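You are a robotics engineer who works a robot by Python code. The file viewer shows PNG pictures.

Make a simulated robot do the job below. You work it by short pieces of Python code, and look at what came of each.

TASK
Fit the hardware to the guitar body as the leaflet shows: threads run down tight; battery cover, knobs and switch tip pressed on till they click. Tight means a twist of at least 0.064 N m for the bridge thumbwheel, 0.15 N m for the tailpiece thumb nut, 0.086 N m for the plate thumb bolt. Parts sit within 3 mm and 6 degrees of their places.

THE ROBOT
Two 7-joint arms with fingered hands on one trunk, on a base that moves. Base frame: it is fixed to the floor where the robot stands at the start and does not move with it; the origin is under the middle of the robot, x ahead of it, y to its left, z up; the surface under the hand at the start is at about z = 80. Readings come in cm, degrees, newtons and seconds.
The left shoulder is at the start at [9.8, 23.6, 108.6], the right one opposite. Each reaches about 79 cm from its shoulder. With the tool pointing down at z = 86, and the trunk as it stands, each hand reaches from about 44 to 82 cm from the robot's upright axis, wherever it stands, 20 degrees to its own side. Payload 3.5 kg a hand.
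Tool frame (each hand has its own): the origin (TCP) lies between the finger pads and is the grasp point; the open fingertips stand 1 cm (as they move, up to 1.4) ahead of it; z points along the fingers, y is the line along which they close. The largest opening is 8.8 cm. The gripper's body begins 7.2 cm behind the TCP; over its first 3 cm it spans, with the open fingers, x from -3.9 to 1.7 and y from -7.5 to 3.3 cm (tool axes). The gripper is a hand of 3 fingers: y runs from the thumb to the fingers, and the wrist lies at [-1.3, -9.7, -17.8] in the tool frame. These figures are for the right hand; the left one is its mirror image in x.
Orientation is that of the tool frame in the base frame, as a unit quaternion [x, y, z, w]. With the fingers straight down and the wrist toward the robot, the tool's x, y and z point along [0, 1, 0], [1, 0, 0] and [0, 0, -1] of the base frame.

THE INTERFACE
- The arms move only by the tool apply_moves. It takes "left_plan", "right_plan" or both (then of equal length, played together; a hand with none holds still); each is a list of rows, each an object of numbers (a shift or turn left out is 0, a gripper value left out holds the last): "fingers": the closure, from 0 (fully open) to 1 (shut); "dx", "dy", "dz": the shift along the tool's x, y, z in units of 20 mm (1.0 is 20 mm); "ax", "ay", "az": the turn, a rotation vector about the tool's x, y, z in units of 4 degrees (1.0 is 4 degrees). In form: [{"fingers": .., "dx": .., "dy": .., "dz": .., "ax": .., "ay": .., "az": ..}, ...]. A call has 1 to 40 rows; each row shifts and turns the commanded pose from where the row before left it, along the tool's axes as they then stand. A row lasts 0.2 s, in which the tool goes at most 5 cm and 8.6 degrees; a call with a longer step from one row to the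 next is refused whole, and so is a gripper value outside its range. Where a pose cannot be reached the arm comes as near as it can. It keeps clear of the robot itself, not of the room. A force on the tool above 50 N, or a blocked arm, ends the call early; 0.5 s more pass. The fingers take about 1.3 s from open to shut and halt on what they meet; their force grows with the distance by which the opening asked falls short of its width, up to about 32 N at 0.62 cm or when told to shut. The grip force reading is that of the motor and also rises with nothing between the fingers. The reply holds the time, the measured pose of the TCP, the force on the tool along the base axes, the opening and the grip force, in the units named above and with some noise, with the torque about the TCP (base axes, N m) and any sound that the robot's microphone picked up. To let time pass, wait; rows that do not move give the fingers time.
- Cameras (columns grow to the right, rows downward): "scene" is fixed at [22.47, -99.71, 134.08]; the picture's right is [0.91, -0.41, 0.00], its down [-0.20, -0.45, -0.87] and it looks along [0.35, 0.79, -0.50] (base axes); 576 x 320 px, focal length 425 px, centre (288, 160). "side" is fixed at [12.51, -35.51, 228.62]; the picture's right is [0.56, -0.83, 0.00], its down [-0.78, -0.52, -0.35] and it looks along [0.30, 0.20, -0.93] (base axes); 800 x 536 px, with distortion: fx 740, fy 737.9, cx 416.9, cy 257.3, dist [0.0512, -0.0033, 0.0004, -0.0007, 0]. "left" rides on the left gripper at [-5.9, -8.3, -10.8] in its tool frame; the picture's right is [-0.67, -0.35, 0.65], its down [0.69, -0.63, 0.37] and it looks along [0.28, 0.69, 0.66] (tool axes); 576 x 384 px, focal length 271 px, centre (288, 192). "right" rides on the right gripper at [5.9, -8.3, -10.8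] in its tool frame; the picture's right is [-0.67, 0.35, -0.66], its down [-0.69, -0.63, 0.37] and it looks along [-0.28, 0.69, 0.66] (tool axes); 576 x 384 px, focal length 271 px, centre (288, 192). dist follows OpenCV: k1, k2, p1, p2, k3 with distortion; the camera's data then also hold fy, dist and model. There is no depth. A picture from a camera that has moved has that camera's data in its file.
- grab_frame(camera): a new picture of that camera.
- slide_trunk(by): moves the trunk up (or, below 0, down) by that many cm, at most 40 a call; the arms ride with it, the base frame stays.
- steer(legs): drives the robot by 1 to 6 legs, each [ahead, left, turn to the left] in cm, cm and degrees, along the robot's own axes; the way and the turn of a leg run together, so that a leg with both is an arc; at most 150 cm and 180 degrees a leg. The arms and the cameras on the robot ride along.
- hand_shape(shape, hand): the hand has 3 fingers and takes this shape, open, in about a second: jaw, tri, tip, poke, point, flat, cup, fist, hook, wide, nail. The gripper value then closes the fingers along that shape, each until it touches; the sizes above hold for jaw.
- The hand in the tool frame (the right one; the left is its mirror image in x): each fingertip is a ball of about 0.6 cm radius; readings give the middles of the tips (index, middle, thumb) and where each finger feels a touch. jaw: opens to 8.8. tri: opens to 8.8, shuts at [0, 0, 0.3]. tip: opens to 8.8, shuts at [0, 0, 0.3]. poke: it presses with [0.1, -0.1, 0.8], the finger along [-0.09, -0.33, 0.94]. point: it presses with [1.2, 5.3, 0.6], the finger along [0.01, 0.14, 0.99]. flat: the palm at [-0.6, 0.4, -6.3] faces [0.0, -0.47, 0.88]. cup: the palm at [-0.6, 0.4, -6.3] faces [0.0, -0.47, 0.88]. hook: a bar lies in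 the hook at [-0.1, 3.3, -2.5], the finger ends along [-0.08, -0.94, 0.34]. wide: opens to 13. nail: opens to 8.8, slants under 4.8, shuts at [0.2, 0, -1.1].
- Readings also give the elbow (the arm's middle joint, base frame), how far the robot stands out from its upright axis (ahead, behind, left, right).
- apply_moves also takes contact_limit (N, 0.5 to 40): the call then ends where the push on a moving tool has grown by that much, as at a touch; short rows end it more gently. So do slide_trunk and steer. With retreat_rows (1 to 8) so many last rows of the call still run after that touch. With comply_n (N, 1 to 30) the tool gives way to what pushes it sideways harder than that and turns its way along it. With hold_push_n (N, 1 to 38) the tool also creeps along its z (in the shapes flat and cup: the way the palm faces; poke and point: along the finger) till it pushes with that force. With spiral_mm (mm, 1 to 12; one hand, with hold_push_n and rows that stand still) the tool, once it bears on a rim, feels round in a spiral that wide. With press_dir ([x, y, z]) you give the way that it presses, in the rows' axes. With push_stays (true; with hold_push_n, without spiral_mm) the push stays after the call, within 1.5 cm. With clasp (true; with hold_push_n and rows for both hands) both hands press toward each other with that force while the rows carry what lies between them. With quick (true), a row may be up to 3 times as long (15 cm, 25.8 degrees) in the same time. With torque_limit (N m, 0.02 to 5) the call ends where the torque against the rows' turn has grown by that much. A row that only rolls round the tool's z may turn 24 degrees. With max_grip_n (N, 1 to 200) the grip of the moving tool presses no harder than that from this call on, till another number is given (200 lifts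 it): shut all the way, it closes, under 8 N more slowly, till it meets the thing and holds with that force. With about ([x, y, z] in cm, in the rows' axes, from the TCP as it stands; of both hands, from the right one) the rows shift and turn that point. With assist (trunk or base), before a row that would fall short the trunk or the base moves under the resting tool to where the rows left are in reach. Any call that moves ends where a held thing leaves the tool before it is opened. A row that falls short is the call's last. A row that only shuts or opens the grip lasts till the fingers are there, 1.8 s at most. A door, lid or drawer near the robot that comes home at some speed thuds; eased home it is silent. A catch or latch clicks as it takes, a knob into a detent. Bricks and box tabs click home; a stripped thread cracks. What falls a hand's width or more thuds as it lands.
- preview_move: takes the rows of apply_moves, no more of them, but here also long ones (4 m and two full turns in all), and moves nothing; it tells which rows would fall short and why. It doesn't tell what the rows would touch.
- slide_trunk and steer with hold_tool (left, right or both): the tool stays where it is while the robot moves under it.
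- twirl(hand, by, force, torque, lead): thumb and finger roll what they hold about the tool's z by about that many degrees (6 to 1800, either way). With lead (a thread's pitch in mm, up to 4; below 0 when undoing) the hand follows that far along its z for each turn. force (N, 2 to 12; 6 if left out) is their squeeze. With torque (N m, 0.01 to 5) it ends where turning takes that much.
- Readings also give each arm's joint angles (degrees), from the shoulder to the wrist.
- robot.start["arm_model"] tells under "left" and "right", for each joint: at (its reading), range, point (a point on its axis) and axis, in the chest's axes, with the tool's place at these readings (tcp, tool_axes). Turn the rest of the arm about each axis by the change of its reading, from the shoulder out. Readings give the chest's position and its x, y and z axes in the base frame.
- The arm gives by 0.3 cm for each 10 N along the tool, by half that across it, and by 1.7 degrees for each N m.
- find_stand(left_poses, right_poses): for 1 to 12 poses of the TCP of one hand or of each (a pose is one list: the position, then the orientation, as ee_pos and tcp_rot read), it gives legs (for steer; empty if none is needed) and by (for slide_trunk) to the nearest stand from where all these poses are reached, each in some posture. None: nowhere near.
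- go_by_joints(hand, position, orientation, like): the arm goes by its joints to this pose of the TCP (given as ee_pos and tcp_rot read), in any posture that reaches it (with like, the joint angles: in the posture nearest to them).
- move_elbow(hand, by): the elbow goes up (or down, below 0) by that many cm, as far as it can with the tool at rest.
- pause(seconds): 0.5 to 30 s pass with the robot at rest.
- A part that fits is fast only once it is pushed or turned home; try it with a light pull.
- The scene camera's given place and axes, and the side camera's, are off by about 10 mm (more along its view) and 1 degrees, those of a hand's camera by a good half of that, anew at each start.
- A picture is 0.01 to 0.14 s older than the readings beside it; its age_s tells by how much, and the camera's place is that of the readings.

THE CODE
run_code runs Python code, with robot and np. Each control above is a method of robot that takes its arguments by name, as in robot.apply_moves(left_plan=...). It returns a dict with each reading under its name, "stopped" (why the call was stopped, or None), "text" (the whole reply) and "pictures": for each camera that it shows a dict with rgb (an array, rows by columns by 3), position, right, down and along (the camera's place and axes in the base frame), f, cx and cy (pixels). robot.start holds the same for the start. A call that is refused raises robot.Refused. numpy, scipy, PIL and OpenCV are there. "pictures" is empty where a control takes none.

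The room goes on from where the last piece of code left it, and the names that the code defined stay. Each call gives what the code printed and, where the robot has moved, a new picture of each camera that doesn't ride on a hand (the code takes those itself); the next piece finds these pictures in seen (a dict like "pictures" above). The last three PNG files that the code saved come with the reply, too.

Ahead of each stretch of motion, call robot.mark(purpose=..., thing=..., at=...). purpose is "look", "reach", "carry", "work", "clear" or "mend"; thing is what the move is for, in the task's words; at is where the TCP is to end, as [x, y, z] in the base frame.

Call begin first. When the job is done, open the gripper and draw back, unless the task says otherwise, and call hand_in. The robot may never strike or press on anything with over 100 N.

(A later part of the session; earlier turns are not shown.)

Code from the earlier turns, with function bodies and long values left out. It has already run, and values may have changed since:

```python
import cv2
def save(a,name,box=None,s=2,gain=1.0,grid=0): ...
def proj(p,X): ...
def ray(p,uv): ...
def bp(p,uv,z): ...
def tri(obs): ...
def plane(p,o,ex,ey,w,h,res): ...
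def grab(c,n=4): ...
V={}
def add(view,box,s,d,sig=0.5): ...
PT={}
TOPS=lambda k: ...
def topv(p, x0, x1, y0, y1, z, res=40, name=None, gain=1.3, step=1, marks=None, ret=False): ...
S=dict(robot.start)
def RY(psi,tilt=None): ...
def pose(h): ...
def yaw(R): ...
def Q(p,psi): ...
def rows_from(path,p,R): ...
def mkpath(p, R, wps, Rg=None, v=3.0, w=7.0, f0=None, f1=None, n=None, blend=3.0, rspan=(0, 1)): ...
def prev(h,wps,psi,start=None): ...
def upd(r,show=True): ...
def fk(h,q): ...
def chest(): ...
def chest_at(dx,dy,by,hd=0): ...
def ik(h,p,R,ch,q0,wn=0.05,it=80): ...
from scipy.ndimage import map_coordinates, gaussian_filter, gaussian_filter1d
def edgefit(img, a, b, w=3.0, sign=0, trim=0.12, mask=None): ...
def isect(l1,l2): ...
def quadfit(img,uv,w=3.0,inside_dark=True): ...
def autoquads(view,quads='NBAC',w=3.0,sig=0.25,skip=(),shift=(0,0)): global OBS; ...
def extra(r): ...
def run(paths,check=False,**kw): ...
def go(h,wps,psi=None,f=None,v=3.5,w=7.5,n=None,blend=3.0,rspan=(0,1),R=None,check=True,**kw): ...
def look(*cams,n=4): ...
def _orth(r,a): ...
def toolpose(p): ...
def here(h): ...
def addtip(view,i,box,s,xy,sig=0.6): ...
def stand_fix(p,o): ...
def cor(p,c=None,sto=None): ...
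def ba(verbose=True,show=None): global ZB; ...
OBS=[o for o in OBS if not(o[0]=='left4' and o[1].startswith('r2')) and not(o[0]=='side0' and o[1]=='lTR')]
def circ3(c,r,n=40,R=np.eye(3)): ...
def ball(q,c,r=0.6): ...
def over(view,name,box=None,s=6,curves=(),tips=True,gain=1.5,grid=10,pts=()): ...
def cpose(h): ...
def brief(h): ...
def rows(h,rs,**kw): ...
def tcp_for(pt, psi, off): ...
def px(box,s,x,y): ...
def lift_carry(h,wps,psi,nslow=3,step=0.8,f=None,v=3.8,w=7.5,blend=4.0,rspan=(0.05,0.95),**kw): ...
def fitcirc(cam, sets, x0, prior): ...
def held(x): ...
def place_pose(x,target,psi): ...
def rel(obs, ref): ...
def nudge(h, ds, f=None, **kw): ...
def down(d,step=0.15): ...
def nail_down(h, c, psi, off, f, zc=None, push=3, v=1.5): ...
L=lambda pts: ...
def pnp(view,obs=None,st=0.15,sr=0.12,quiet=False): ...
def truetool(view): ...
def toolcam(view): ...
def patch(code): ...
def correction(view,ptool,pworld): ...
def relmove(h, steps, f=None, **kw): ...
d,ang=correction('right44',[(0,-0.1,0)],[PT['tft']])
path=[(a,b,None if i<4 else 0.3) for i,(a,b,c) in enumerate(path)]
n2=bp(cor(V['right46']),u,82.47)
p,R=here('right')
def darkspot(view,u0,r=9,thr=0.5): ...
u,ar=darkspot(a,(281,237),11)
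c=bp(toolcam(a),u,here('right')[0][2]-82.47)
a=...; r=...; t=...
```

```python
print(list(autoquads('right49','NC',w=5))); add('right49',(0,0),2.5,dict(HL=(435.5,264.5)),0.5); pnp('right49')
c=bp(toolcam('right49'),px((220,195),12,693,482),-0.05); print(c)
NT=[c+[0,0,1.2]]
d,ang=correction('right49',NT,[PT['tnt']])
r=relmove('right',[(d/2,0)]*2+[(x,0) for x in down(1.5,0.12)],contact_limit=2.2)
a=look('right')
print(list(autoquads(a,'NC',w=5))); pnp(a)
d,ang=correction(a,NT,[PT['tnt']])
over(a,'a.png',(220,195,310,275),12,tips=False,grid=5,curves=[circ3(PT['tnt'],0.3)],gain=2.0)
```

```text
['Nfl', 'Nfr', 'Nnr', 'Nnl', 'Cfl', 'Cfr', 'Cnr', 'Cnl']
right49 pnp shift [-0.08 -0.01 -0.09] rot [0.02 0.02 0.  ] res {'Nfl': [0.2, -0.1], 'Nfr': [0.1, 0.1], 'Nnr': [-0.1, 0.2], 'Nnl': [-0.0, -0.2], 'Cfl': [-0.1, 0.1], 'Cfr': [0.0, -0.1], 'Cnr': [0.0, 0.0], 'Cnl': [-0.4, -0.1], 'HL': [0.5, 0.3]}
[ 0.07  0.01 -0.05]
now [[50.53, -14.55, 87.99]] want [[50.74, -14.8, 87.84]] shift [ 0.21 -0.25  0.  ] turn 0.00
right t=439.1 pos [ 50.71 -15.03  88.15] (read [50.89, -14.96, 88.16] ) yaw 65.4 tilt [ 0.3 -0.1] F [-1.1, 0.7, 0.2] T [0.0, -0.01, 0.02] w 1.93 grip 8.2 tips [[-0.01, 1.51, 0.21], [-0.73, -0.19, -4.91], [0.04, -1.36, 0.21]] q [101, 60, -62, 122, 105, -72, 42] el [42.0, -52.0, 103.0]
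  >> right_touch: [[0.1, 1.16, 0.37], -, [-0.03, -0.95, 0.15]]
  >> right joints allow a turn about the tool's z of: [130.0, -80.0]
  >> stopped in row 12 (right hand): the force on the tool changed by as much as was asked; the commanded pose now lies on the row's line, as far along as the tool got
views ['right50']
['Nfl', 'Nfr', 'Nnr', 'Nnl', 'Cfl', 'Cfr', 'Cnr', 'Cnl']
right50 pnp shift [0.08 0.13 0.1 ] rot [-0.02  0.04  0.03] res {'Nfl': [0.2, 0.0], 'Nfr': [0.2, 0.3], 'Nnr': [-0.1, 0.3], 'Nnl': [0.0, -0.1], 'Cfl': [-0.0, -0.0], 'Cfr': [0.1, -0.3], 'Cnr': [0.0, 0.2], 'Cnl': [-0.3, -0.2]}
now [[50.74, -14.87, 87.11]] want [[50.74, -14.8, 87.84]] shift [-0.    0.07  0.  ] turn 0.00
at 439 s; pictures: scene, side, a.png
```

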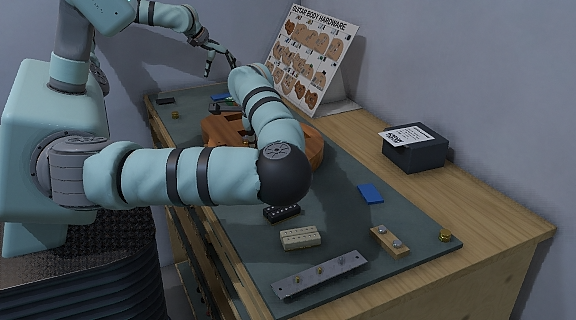

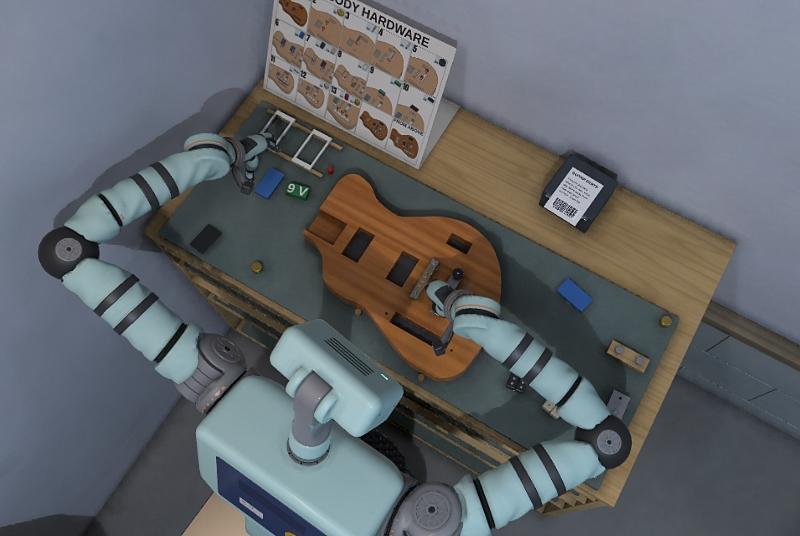

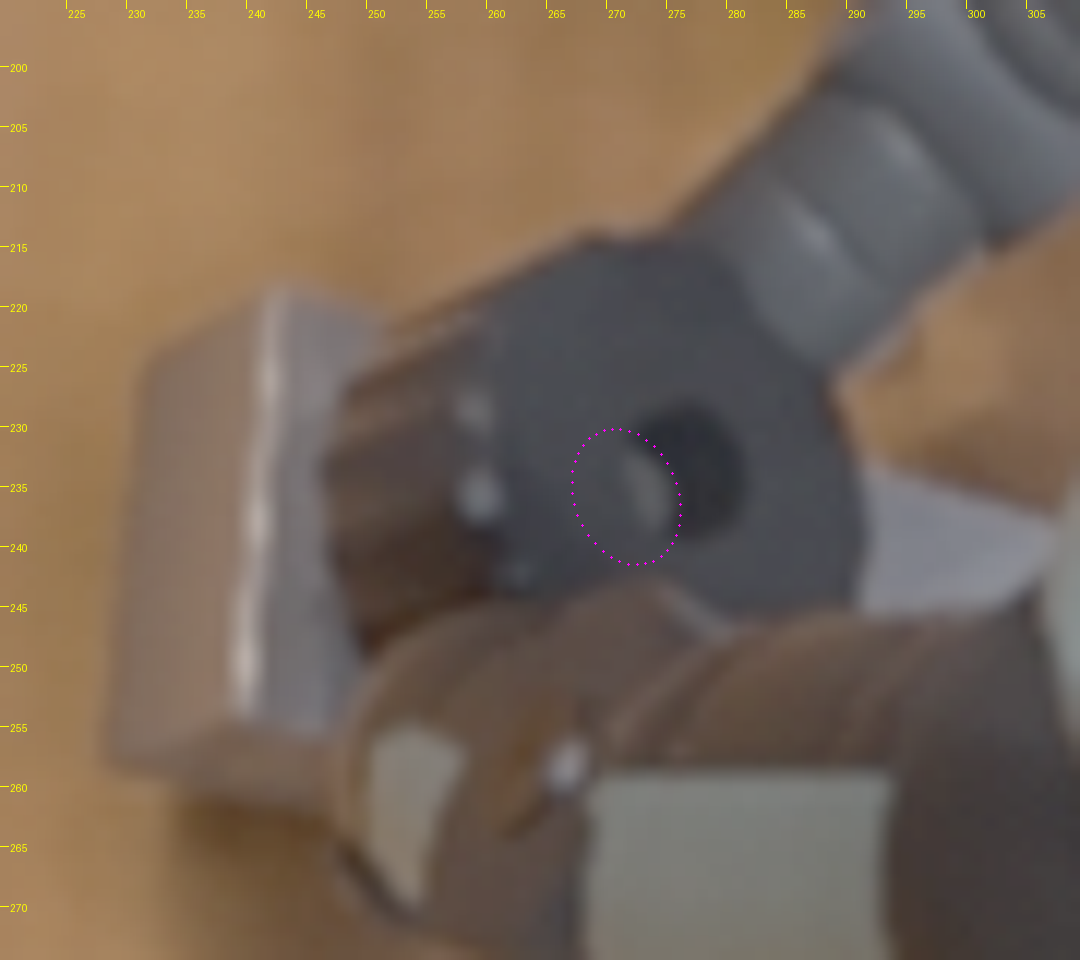

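```python
robot.mark(purpose='work',thing='second tailpiece thumb nut',at=[50.74,-14.8,87.75])
r=upd(robot.twirl(hand='right',by=1500,force=8,lead=1.2)); brief('right'); extra(r)
a=look('right')
over(a,'a.png',(220,185,330,285),9,tips=True,grid=5,curves=[circ3(PT['tnt'],0.3)],gain=2.0)
```

```text
right t=541.2 pos [ 49.91 -13.98  87.83] (read [49.78, -13.93, 87.69] ) yaw 56.9 tilt [-0.3  1.1] F [-9.8, -0.8, -0.5] T [-0.03, 0.05, -0.07] w 0.24 grip 31.4 tips [[0.29, -0.61, -0.1], [-0.62, -0.29, -4.29], [0.03, -0.67, 0.07]] q [120, 63, -85, 126, 96, -56, 56] el [41.0, -52.0, 110.0]
  >> left_mean force: [-0.16, -0.22, -0.01]
  >> right_mean force: [-5.9, 0.88, -0.06]
  >> fingers rolled: 1381.0
  >> strokes: 34
  >> stopped: the grip shut on nothing
views ['right51']
at 541 s; pictures: scene, side, a.png
```

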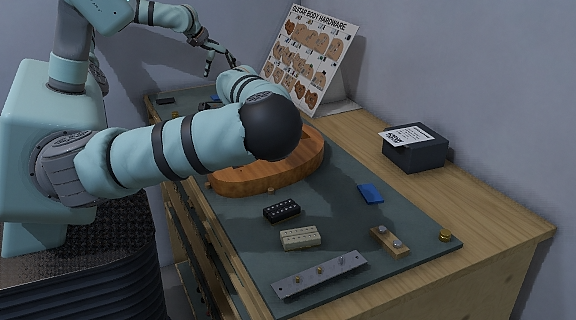

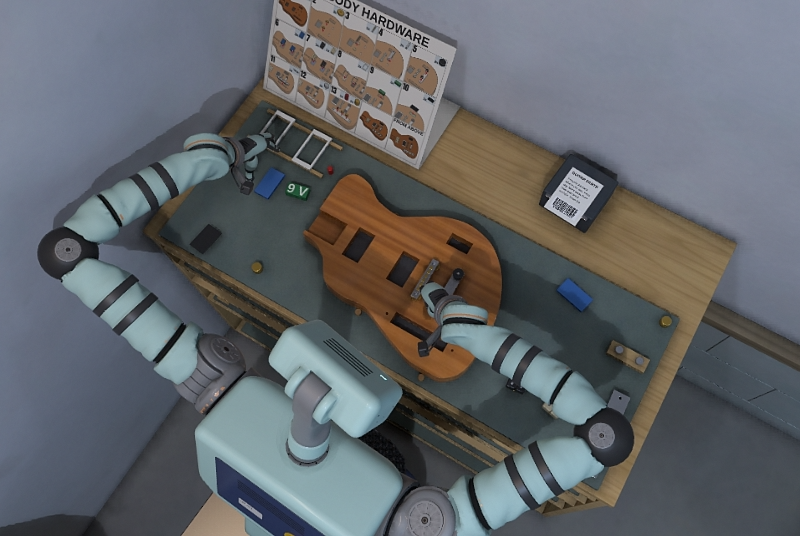

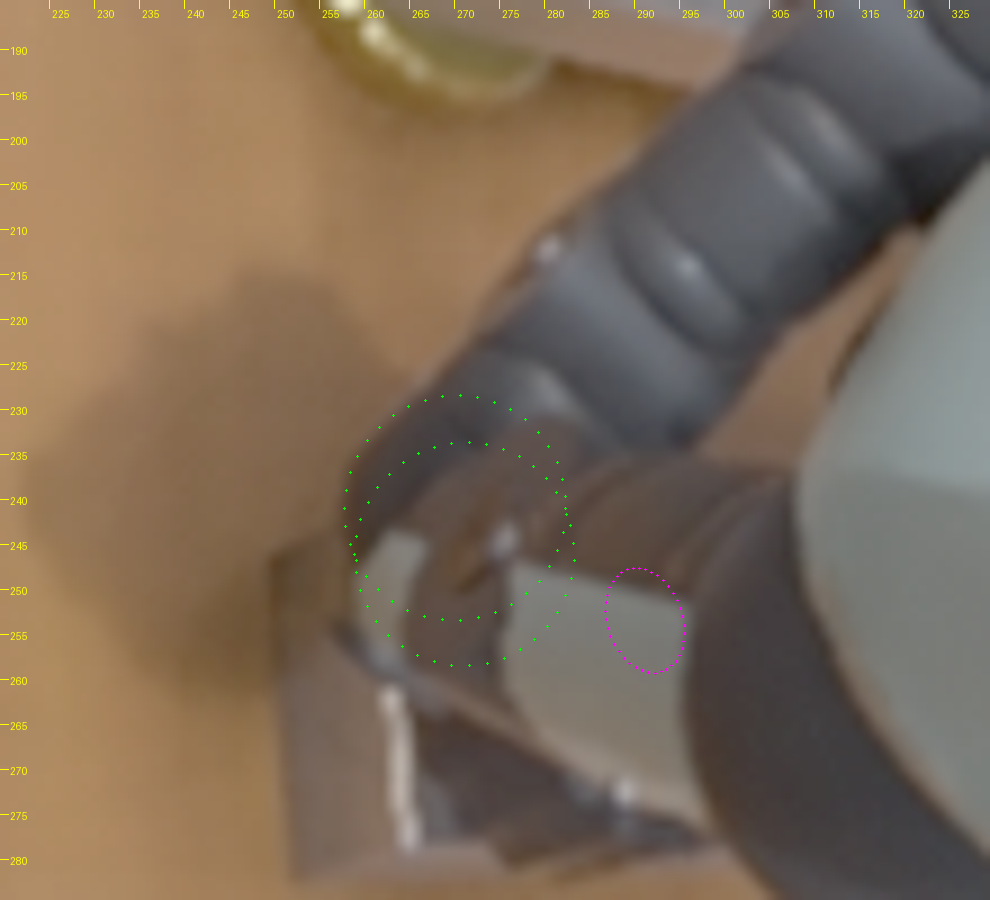

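```python
robot.mark(purpose='mend',thing='second tailpiece thumb nut',at=[50.74,-14.8,87.7])
p,R=here('right'); s=PT['tnt']
path=[(p+[-0.3,0.15,0.1],R,0.9)]+[(a,b,0.7) for a,b,c in mkpath(p+[-0.3,0.15,0.1],R,[p+[-0.3,0.15,2.4],(s[0],s[1],90.3)],RY(85),v=1.2,blend=1,rspan=(0.3,1))]
run({'right':path},True)
r=upd(robot.hand_shape(shape='tri',hand='right')); extra(r)
r=rows('right',[dict(fingers=0.6)])
a=look('right'); print(list(autoquads(a,'NC',w=5))); pnp(a)
over(a,'a.png',(180,170,330,300),7,tips=True,grid=5,curves=[circ3(np.r_[s[:2],87.86],0.3),circ3(np.r_[s[:2],87.86],1.1),circ3(np.r_[s[:2],86.66],1.1)],gain=2.0)
sv=look('side',n=6); print(list(autoquads(sv,'NA',w=2)))
print({k:(proj(cor(V[sv]),PT[k])[0]-u).round(2).tolist() for v,k,u,sg in OBS if v==sv})
```

```text
right t=543.3 pos [ 50.81 -14.65  90.23] (read [51.0, -14.8, 90.17] ) yaw 85.2 tilt [0.5 0.2] F [0.5, 0.5, 0.3] T [0.0, -0.01, 0.0] w 2.54 grip 0.1 tips [[-0.02, 1.84, 0.36], [-0.72, -0.29, -4.02], [0.08, -2.0, 0.3]] q [114, 62, -75, 114, 126, -61, 6] el [41.0, -52.0, 108.0]
  >> right joints allow a turn about the tool's z of: [150.0, -60.0]
right t=546.0 pos [ 50.8  -14.66  90.21] (read [51.0, -14.81, 90.15] ) yaw 85.0 tilt [0.5 0.2] F [0.5, 0.1, 0.2] T [0.03, 0.0, 0.0] w 3.42 grip 0.1 tips [[0.72, 2.17, 0.36], [-0.86, 2.34, 0.3], [0.13, -2.31, 0.16]] q [114, 62, -75, 114, 126, -61, 6] el [41.0, -52.0, 108.0]
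  >> left_mean force: [0.07, -0.04, 0.04]
  >> right_mean force: [0.18, -0.25, 0.12]
  >> right joints allow a turn about the tool's z of: [150.0, -60.0]
views ['right52']
['Nnr', 'Nnl', 'Cfl', 'Cfr', 'Cnr', 'Cnl']
right52 pnp shift [ 0.09  0.04 -0.  ] rot [-0.13  0.06  0.12] res {'Nnr': [-0.1, 0.3], 'Nnl': [0.2, 0.0], 'Cfl': [0.2, 0.2], 'Cfr': [-0.1, -0.3], 'Cnr': [-0.1, 0.1], 'Cnl': [0.1, -0.2]}
views ['side53']
['Nfl', 'Nfr', 'Nnr', 'Nnl', 'Afl', 'Afr', 'Anr', 'Anl']
{'Nfl': [-0.38, -0.22], 'Nfr': [-0.53, -0.23], 'Nnr': [-0.49, -0.32], 'Nnl': [-0.39, -0.29], 'Afl': [-0.23, 0.0], 'Afr': [-0.46, 0.16], 'Anr': [-0.45, -0.05], 'Anl': [-0.32, -0.1]}
at 546 s; pictures: scene, side, a.png
```

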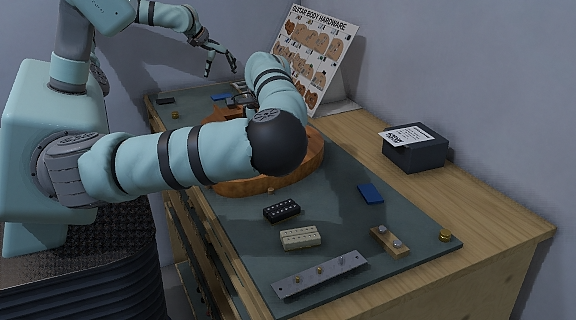

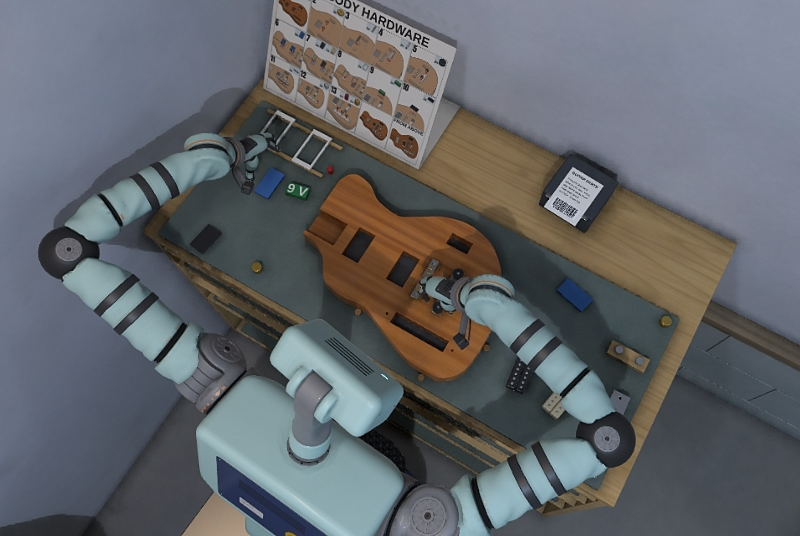

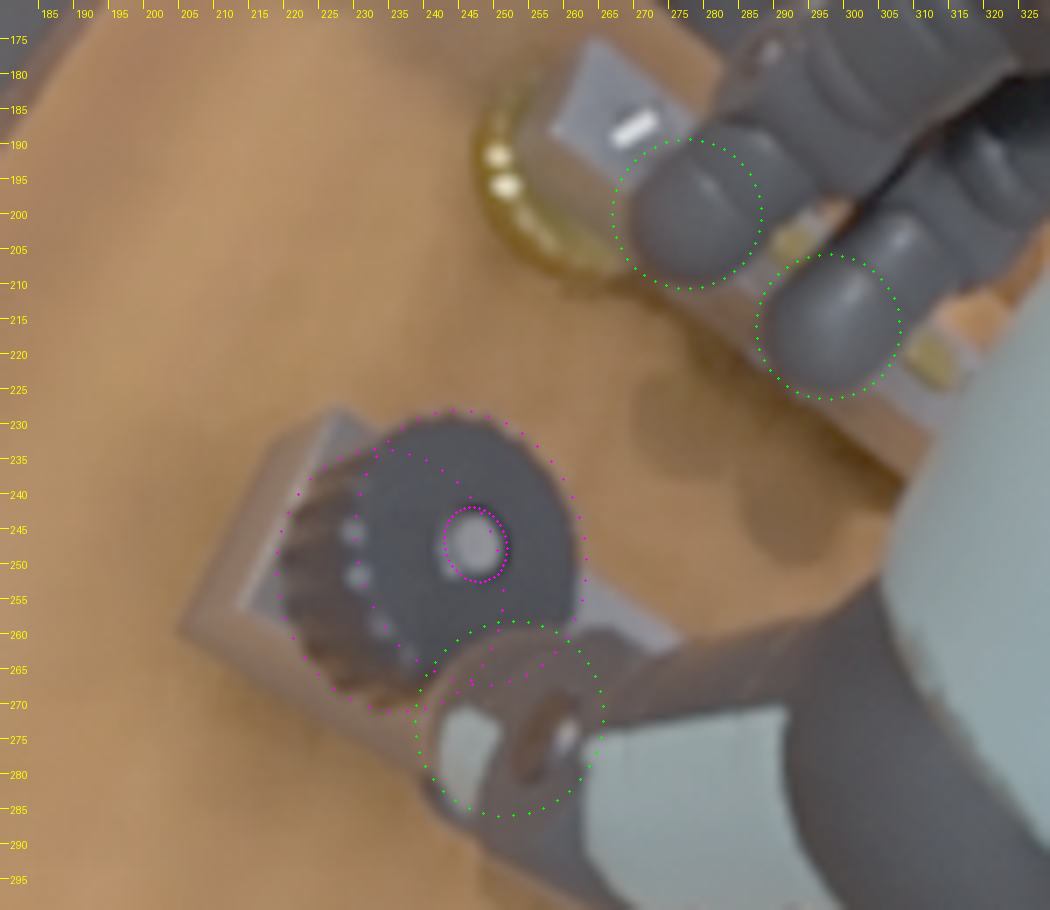

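```python
OBS=[o for o in OBS if o[0]!='side53']
d,ang=correction('right52',[(0,-0.1,0)],[PT['tnt']])
r=relmove('right',[(d/3+[0,0,-0.82],0)]*3)
robot.mark(purpose='work',thing='second tailpiece thumb nut',at=[50.74,-14.8,87.7])
r=rows('right',[dict(fingers=1.0),{},{}],max_grip_n=24)
r=rows('right',[dict(az=0.5)]*24+[{}]*2,torque_limit=0.21,about=[0,-0.1,0])
r=upd(robot.pause(seconds=0.5)); brief('right'); extra(r)
```

```text
now [[50.91, -14.74, 90.2]] want [[50.74, -14.8, 87.84]] shift [-0.17 -0.07  0.  ] turn 0.00
right t=547.1 pos [ 50.75 -15.01  87.74] (read [50.86, -14.91, 87.69] ) yaw 84.9 tilt [0.5 0.3] F [0.2, -0.3, 1.0] T [0.05, 0.05, 0.02] w 3.59 grip 0.0 tips [[0.7, 2.28, 0.22], [-0.86, 2.34, 0.3], [0.0, -2.38, 0.26]] q [111, 62, -76, 116, 122, -59, 6] el [42.0, -52.0, 107.0]
  >> right joints allow a turn about the tool's z of: [150.0, -60.0]
right t=548.9 pos [ 50.77 -14.81  87.75] (read [50.87, -14.89, 87.64] ) yaw 84.9 tilt [0.6 0.3] F [0.9, 0.8, -0.2] T [0.04, 0.0, -0.02] w 1.38 grip 16.9 tips [[0.79, 1.07, 0.23], [-0.76, 1.23, 0.33], [0.04, -1.46, 0.28]] q [111, 62, -76, 116, 122, -58, 6] el [42.0, -52.0, 106.0]
  >> left_mean force: [-0.05, -0.01, -0.03]
  >> right_mean force: [0.12, 0.51, -0.11]
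  >> right_touch: [[0.63, 0.88, 0.37], [-0.46, 0.98, 0.5], [-0.04, -1.13, 0.2]]
  >> right joints allow a turn about the tool's z of: [150.0, -60.0]
right t=552.6 pos [ 50.74 -14.9   87.63] (read [50.7, -14.77, 87.72] ) yaw 67.3 tilt [0.1 0.1] F [0.1, -0.6, 1.7] T [0.05, 0.03, 0.18] w 1.18 grip 23.8 tips [[0.37, 1.25, 0.4], [-0.99, 1.02, 0.18], [-0.12, -1.4, 0.23]] q [117, 64, -83, 122, 106, -54, 34] el [41.0, -52.0, 109.0]
  >> right_touch: [[0.23, 0.93, 0.42], [-0.76, 0.66, 0.31], [0.04, -1.03, 0.29]]
  >> right joints allow a turn about the tool's z of: [140.0, -80.0]
  >> stopped in row 10 (right hand): the torque grew by the amount asked; the commanded pose is now the measured one
right t=553.1 pos [ 50.88 -14.88  87.63] (read [50.85, -14.93, 87.57] ) yaw 67.3 tilt [0.1 0.2] F [4.6, -1.5, 1.0] T [0.03, -0.03, 0.1] w 1.24 grip 24.0 tips [[0.53, 1.26, 0.41], [-0.76, 1.06, 0.21], [-0.01, -1.43, 0.2]] q [117, 64, -83, 122, 106, -54, 34] el [41.0, -52.0, 109.0]
  >> left_mean force: [-0.24, 0.03, -0.07]
  >> right_mean force: [2.38, -0.22, 1.55]
  >> right_touch: [[0.32, 0.89, 0.4], [-0.64, 0.9, 0.48], [0.1, -1.06, 0.21]]
at 553 s; pictures: scene, side
```

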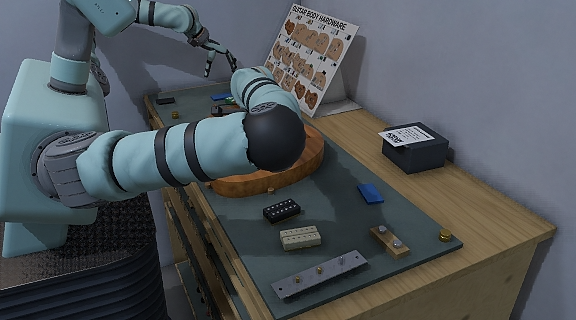

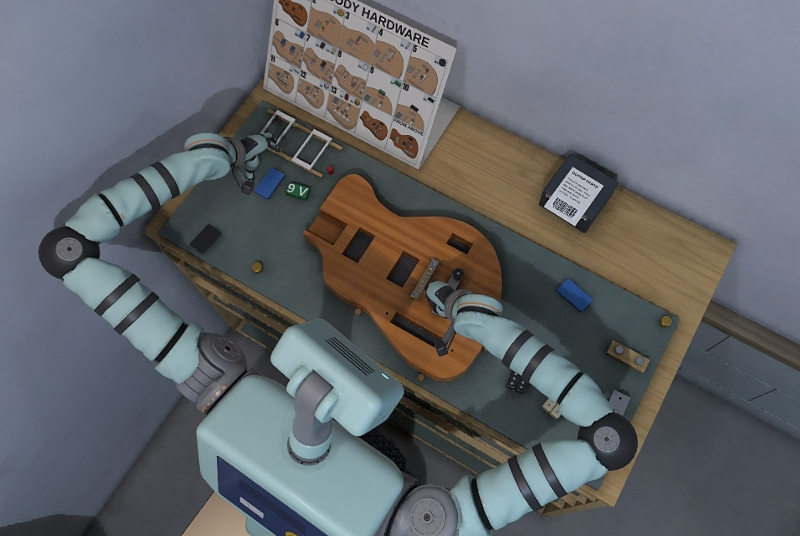

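```python
r=rows('right',[dict(az=0.4)]*12+[{}]*2,torque_limit=0.12,about=[0,-0.1,0])
r=upd(robot.pause(seconds=0.5)); brief('right'); extra(r)
```

```text
right t=557.1 pos [ 50.93 -15.01  87.73] (read [51.03, -15.01, 87.75] ) yaw 51.3 tilt [0.2 0. ] F [3.7, -3.2, 0.5] T [0.04, -0.07, 0.17] w 1.02 grip 24.7 tips [[1.37, 0.8, 0.29], [-0.9, 1.18, 0.15], [-0.14, -1.43, 0.29]] q [121, 63, -86, 126, 94, -59, 63] el [41.0, -52.0, 111.0]
  >> right_touch: [[1.0, 0.76, 0.32], [-0.48, 0.88, 0.67], [0.07, -1.07, 0.19]]
  >> right joints allow a turn about the tool's z of: [120.0, -100.0]
  >> stopped in row 11 (right hand): the torque grew by the amount asked; the commanded pose is now the measured one
right t=557.6 pos [ 51.   -15.08  87.73] (read [51.12, -15.19, 87.57] ) yaw 51.3 tilt [ 0.3 -0. ] F [5.8, -8.0, 0.5] T [0.0, -0.1, 0.08] w 1.03 grip 23.9 tips [[1.26, 0.69, 0.21], [-0.86, 0.82, 0.08], [0.3, -1.1, 0.01]] q [121, 63, -86, 126, 94, -59, 63] el [41.0, -52.0, 110.0]
  >> left_mean force: [-0.28, -0.21, -0.14]
  >> right_mean force: [4.99, -4.27, -0.38]
  >> right_touch: [[1.18, 0.66, 0.26], [-0.58, 0.56, 0.71], [0.36, -1.16, 0.18]]
at 558 s; pictures: scene, side
```

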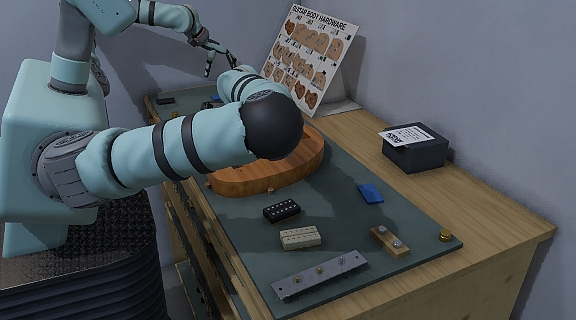

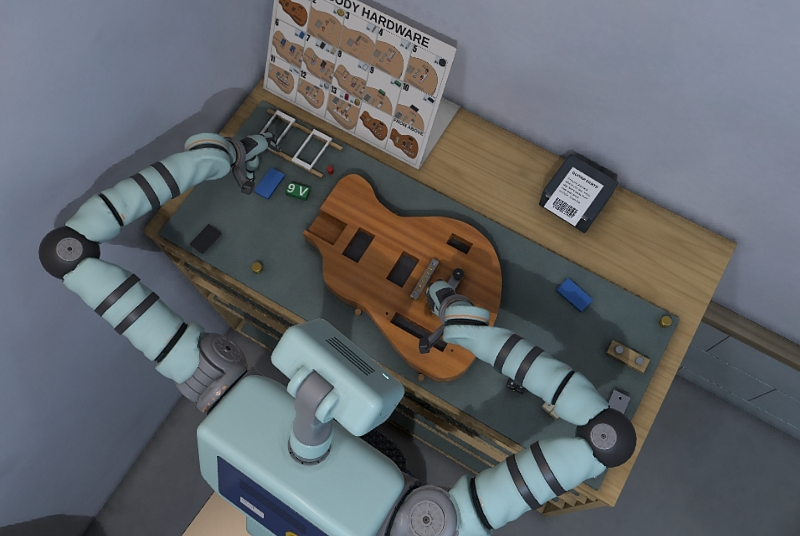

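```python
robot.mark(purpose='clear',thing='second tailpiece thumb nut',at=[50.8,-14.9,92])
r=rows('right',[dict(fingers=0.62)])
f2=np.mean([PT[k] for k in('f2a','f2b','f2c','f2d')],0)
v=(PT['f2a']-PT['f2d'])+(PT['f2b']-PT['f2c']); h2=np.degrees(np.arctan2(v[1],v[0])); print(f2,h2)
robot.mark(purpose='reach',thing='foam pad',at=[float(f2[0]),float(f2[1]),82.3])
p,R=here('right')
path=mkpath(p,R,[p+[0,0,4.5],(f2[0]-1,f2[1]+1,92),(f2[0],f2[1],88)],RY(h2-90),v=4,blend=3,rspan=(0.12,0.95))
path=[(a,b,None if i<4 else 0.3) for i,(a,b,c) in enumerate(path)]
run({'right':path},True)
r=upd(robot.hand_shape(shape='jaw',hand='right')); extra(r)
a,b,c=look('left','right','side',n=6)
topv(V[c],40,70,-26,16,ZB,28,'a.png',step=2,marks=[PT[k] for k in PT if TOPS(k)])
topv(V[a],50,62,27,38,82.0,70,'b.png',marks=[PT[k] for k in('f1fr','f1fl','f1nr','f1nl')])
topv(V[b],65,76,-42,-30,82.0,70,'c.png',marks=[PT[k] for k in('f2a','f2b','f2c','f2d')])
```

```text
right t=559.6 pos [ 50.93 -15.1   87.74] (read [51.02, -15.13, 87.59] ) yaw 51.0 tilt [0.2 0. ] F [-0.2, -0.8, 0.9] T [0.01, 0.03, 0.01] w 3.5 grip 0.1 tips [[0.66, 2.31, 0.32], [-0.64, 2.32, 0.27], [0.11, -2.39, 0.21]] q [121, 63, -86, 126, 94, -59, 63] el [41.0, -52.0, 111.0]
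  >> left_mean force: [-0.02, -0.12, -0.07]
  >> right_mean force: [3.59, -2.18, 0.53]
  >> right joints allow a turn about the tool's z of: [120.0, -100.0]
[ 70.26 -36.17  81.99] 79.37072996433646
right t=562.8 pos [ 70.18 -35.97  87.96] (read [70.04, -35.93, 87.76] ) yaw -10.6 tilt [ 0. -0.] F [0.0, -0.9, 0.6] T [-0.01, 0.0, 0.0] w 6.05 grip 0.0 tips [[0.7, 3.59, 0.25], [-0.63, 3.63, 0.31], [0.0, -3.77, 0.29]] q [122, 70, -98, 96, 94, -73, 90] el [39.0, -54.0, 110.0]
  >> right joints allow a turn about the tool's z of: [90.0, -120.0]
views ['left54', 'right54', 'side54']
at 573 s; pictures: scene, side, a.png, b.png, c.png
```

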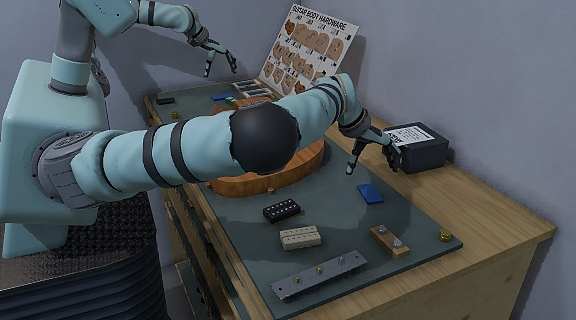

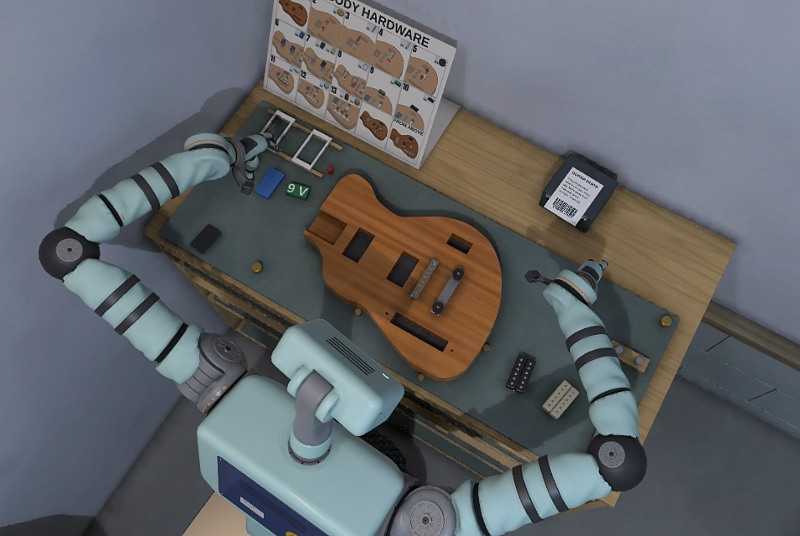

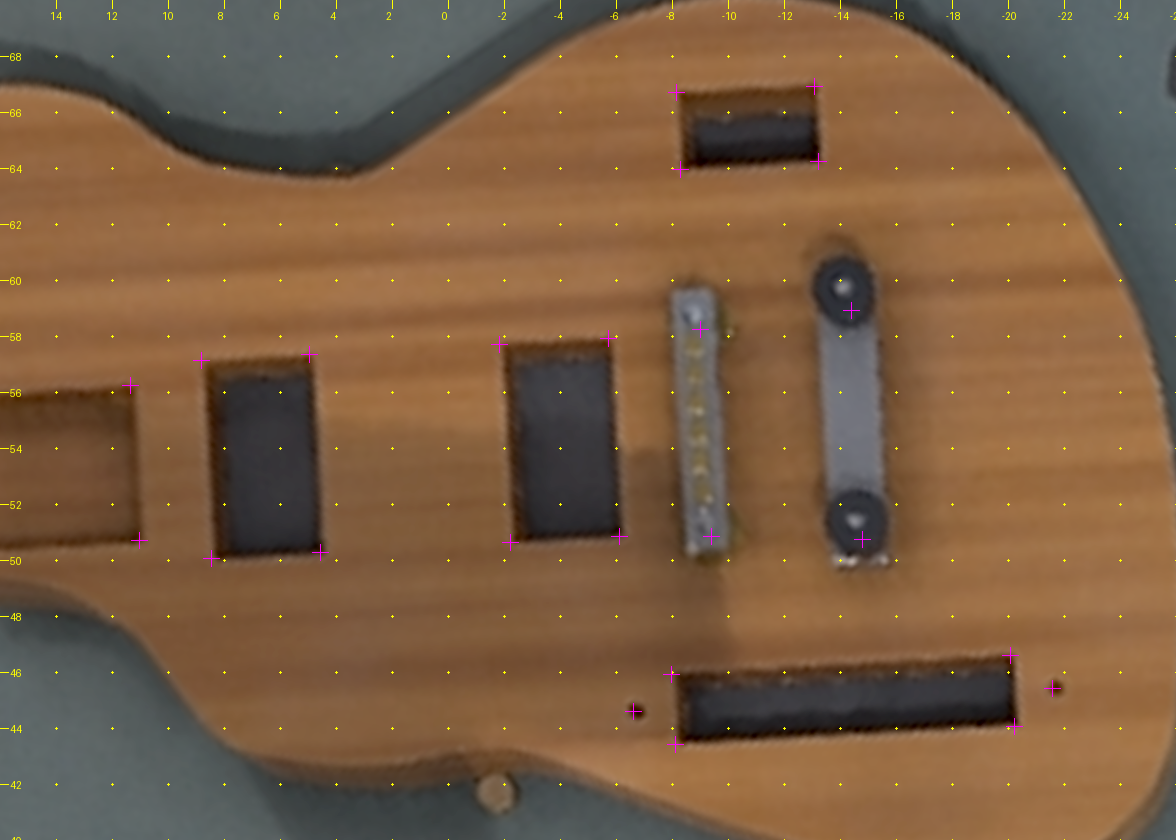

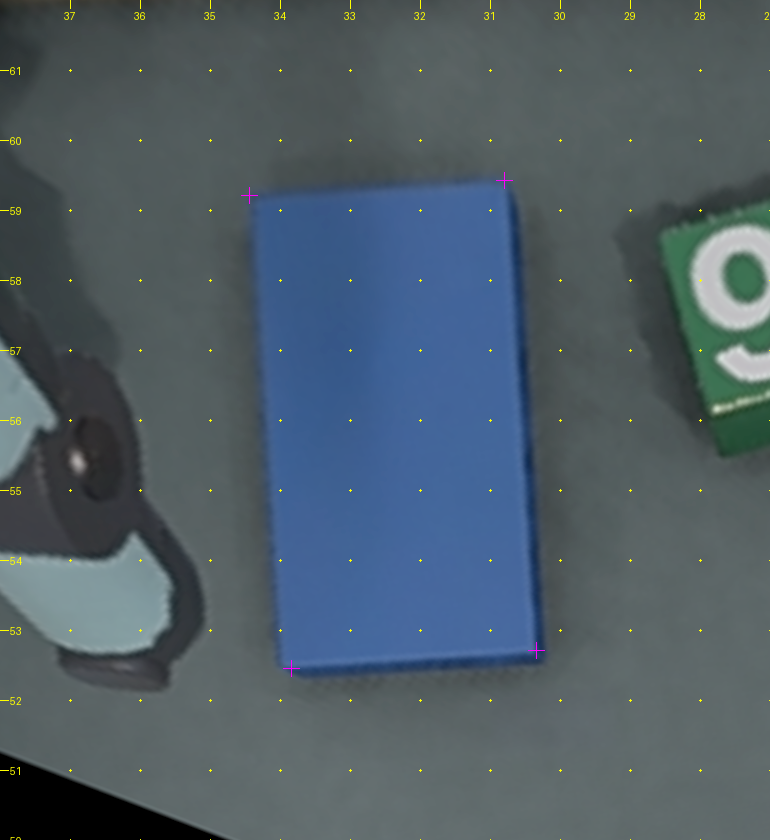

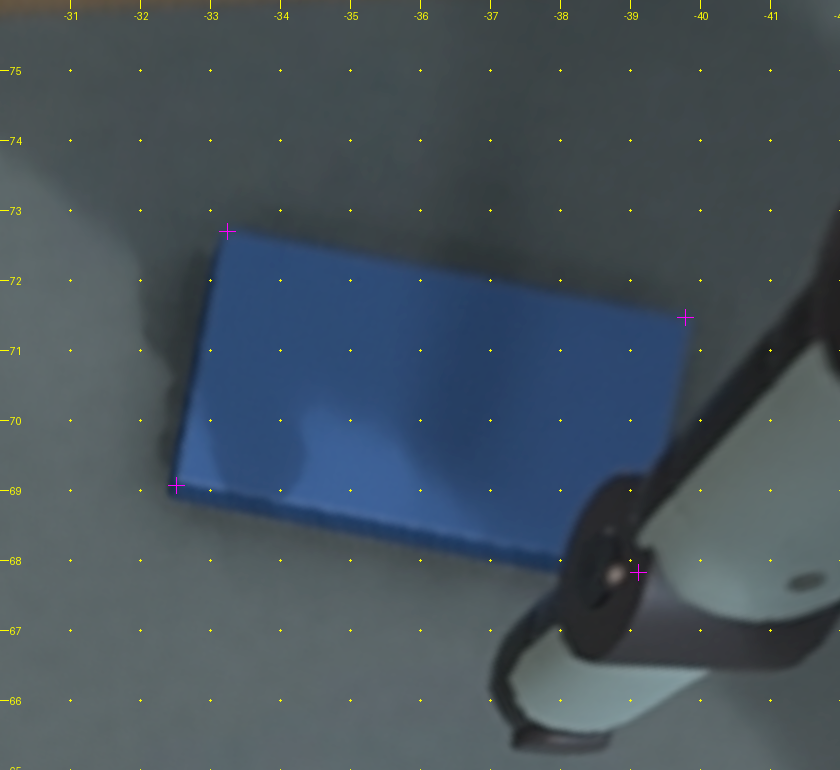

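```python
f1=np.array([55.95,32.38,82.0]); h1=3.6
robot.mark(purpose='reach',thing='foam pad',at=[55.95,32.3,82.25])
t=tcp_for(f1,h1,[0.1,-0.02,0]); p,R=here('left')
run({'left':mkpath(p,R,[(t[0],t[1],86),(t[0],t[1],82.6)],RY(h1),v=1.8,f1=0.11,blend=1)},True)
r=nudge('left',down(0.6,0.12),contact_limit=1.8)
a=look('left')
over(a,'a.png',(180,120,440,384),4,grid=20)
```

```text
left t=576.1 pos [55.92 32.34 82.52] (read [55.99, 32.39, 82.62] ) yaw 3.5 tilt [0.2 0.1] F [1.1, -0.3, -0.7] T [-0.01, -0.03, 0.0] w 7.97 grip 0.1 tips [[-0.42, 4.52, 0.42], [0.91, 4.54, 0.24], [0.05, -4.59, 0.25]] q [47, 116, -42, 113, 96, -41, 46] el [19.0, 39.0, 110.0]
  >> left joints allow a turn about the tool's z of: [100.0, -80.0]
left t=579.1 pos [55.96 32.31 82.32] (read [55.99, 32.25, 82.13] ) yaw 3.5 tilt [ 0.2 -0. ] F [-0.6, 0.0, 0.0] T [-0.01, -0.06, 0.0] w 7.97 grip 0.1 tips [[-0.42, 4.52, 0.42], [0.91, 4.54, 0.24], [0.05, -4.59, 0.25]] q [47, 116, -43, 113, 95, -40, 47] el [19.0, 39.0, 110.0]
  >> left_touch: [-, [0.63, 4.71, 1.02], -]
  >> left joints allow a turn about the tool's z of: [0.0, -80.0]
  >> stopped in row 5 (left hand): the force on the tool changed by as much as was asked; the commanded pose now lies on the row's line, as far along as the tool got
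views ['left55']
at 582 s; pictures: scene, side, a.png
```

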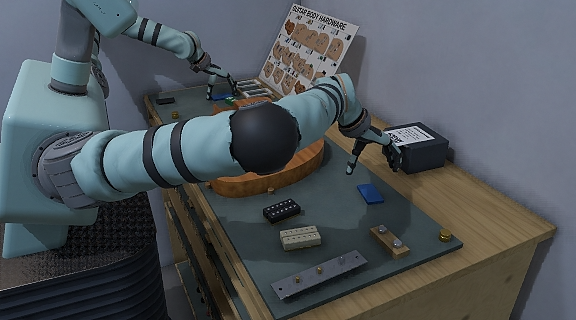

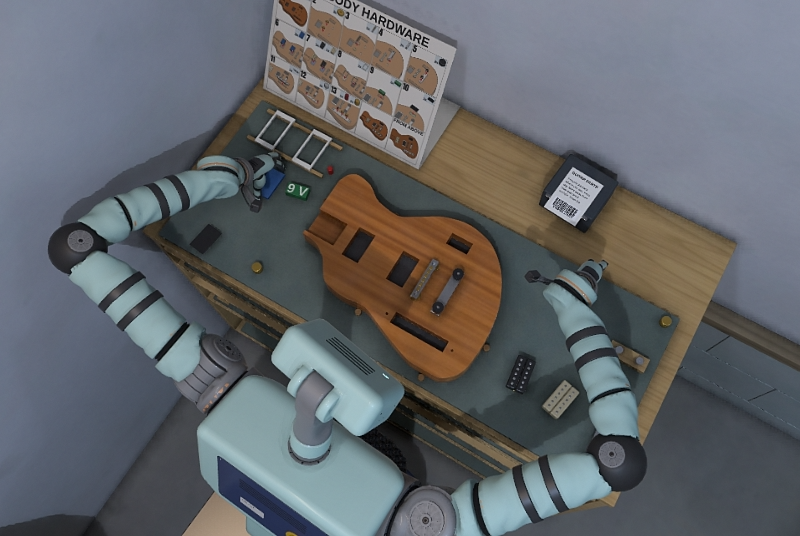

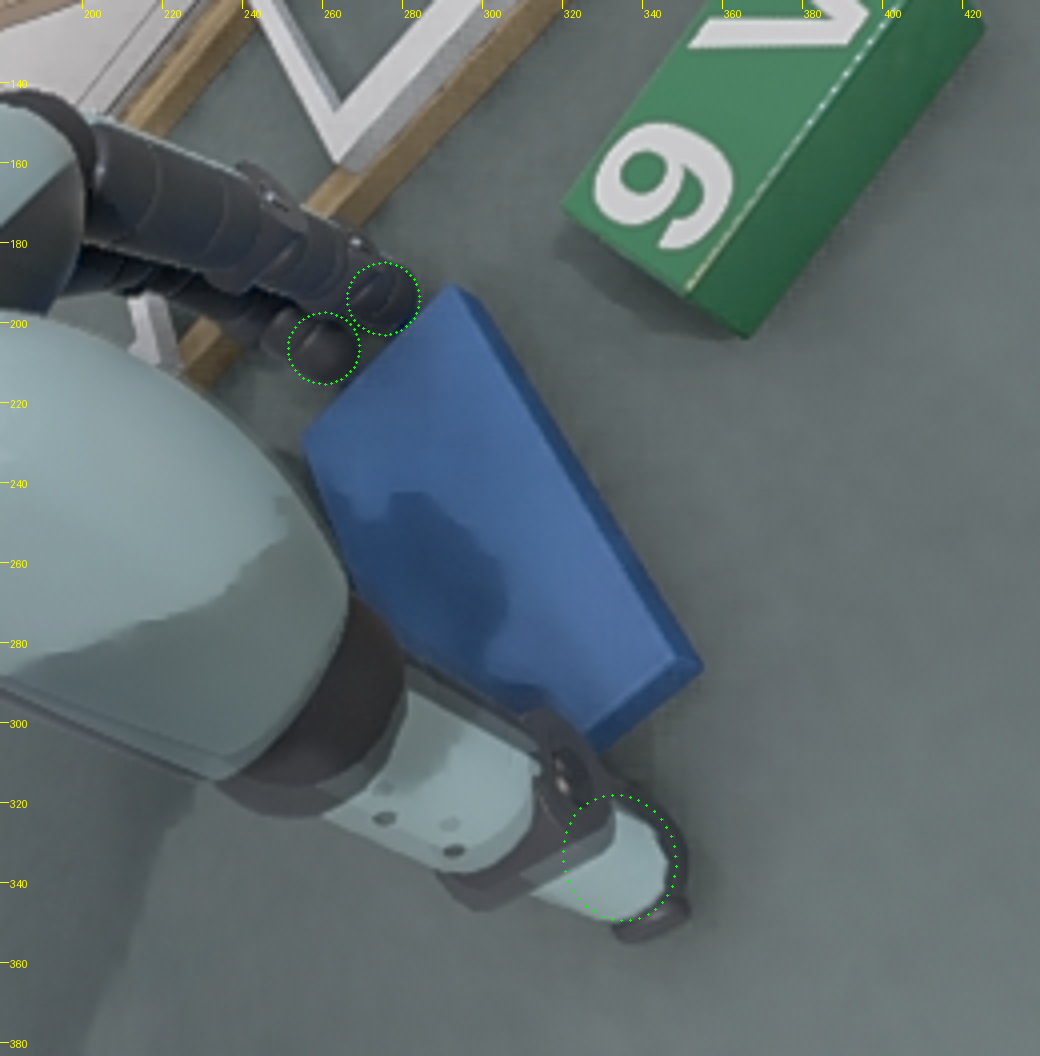

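```python
def cav(c):
    ks=[PT[c+s] for s in('fl','fr','nr','nl')]; m=np.mean(ks,0); v=(ks[0]-ks[3])+(ks[1]-ks[2]); w=(ks[0]-ks[1])+(ks[3]-ks[2])
    a1=np.degrees(np.arctan2(v[1],v[0])); a2=np.degrees(np.arctan2(w[1],w[0]))-90; l1,l2=np.linalg.norm(v)/2,np.linalg.norm(w)/2
    return m,(a1*l1**2+a2*l2**2)/(l1**2+l2**2),l1,l2
for c in 'NBAC': print(c,cav(c))
r=rows('left',[dict(fingers=1.0),{},{}],max_grip_n=6)
a0=look('left')
over(a0,'c.png',(230,160,390,330),6,grid=10,tips=False)
m,hN,_,_=cav('N')
if 6.0<S['left_gripper_width']<7.0 and S['left_finger_force']>2:
    t=tcp_for(m,hN,[0.1,-0.05,0])
    robot.mark(purpose='carry',thing='foam pad',at=[float(t[0]),float(t[1]),86.5])
    lift_carry('left',[90,(t[0],t[1]+1.5,90),(t[0],t[1],88)],hN,nslow=2,blend=3)
    a=look('left')
    over(a,'a.png',(230,160,410,340),6,tips=False,grid=10,pts=[PT[k] for k in('Nfl','Nfr','Nnr','Nnl')])
    over(a,'b.png',None,2,tips=False,grid=20,pts=[PT[k] for k in PT if TOPS(k) and k[0] in 'NBA'])
```

```text
N (array([53.69,  6.69, 85.46]), np.float64(3.086610870191188), np.float64(7.087911341940958), np.float64(3.8940807434687885))
B (array([54.26, -3.99, 85.46]), np.float64(3.1032328700730845), np.float64(7.096607036013043), np.float64(3.9051398975537173))
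A (array([ 65.45, -10.7 ,  85.46]), np.float64(2.9669951647839694), np.float64(2.7139839349154706), np.float64(4.926832929713992))
C (array([ 44.99, -14.12,  85.46]), np.float64(3.125891819567707), np.float64(2.525221784670641), np.float64(12.11319023348199))
left t=585.1 pos [55.97 32.3  82.33] (read [55.99, 32.25, 82.14] ) yaw 3.5 tilt [ 0.2 -0. ] F [0.0, 0.1, 0.7] T [-0.02, 0.02, -0.03] w 6.42 grip 5.5 tips [[-0.49, 3.69, 0.34], [0.91, 3.75, 0.26], [0.05, -3.83, 0.28]] q [47, 116, -42, 113, 95, -40, 47] el [19.0, 39.0, 110.0]
  >> left_mean force: [-0.04, 0.21, 0.37]
  >> left_touch: [[-0.49, 3.35, 0.33], [0.91, 3.52, 0.39], [-0.03, -3.48, 0.26]]
  >> right_mean force: [-0.07, 0.31, 0.05]
  >> left joints allow a turn about the tool's z of: [0.0, -80.0]
views ['left56']
left t=592.8 pos [53.85  6.64 87.96] (read [53.83, 6.67, 87.93] ) yaw 3.0 tilt [ 0. -0.] F [-0.2, -0.3, -0.5] T [0.03, -0.02, 0.0] w 6.37 grip 5.5 tips [[-0.49, 3.7, 0.45], [1.06, 3.82, 0.31], [-0.02, -3.85, 0.15]] q [82, 76, -42, 134, 102, -115, 115] el [35.0, 34.0, 100.0]
  >> left_touch: [[-0.43, 3.2, 0.42], [1.0, 3.21, 0.24], [-0.04, -3.51, 0.17]]
  >> left joints allow a turn about the tool's z of: [120.0, -40.0]
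views ['left57']
at 595 s; pictures: scene, side, c.png, a.png, b.png
```

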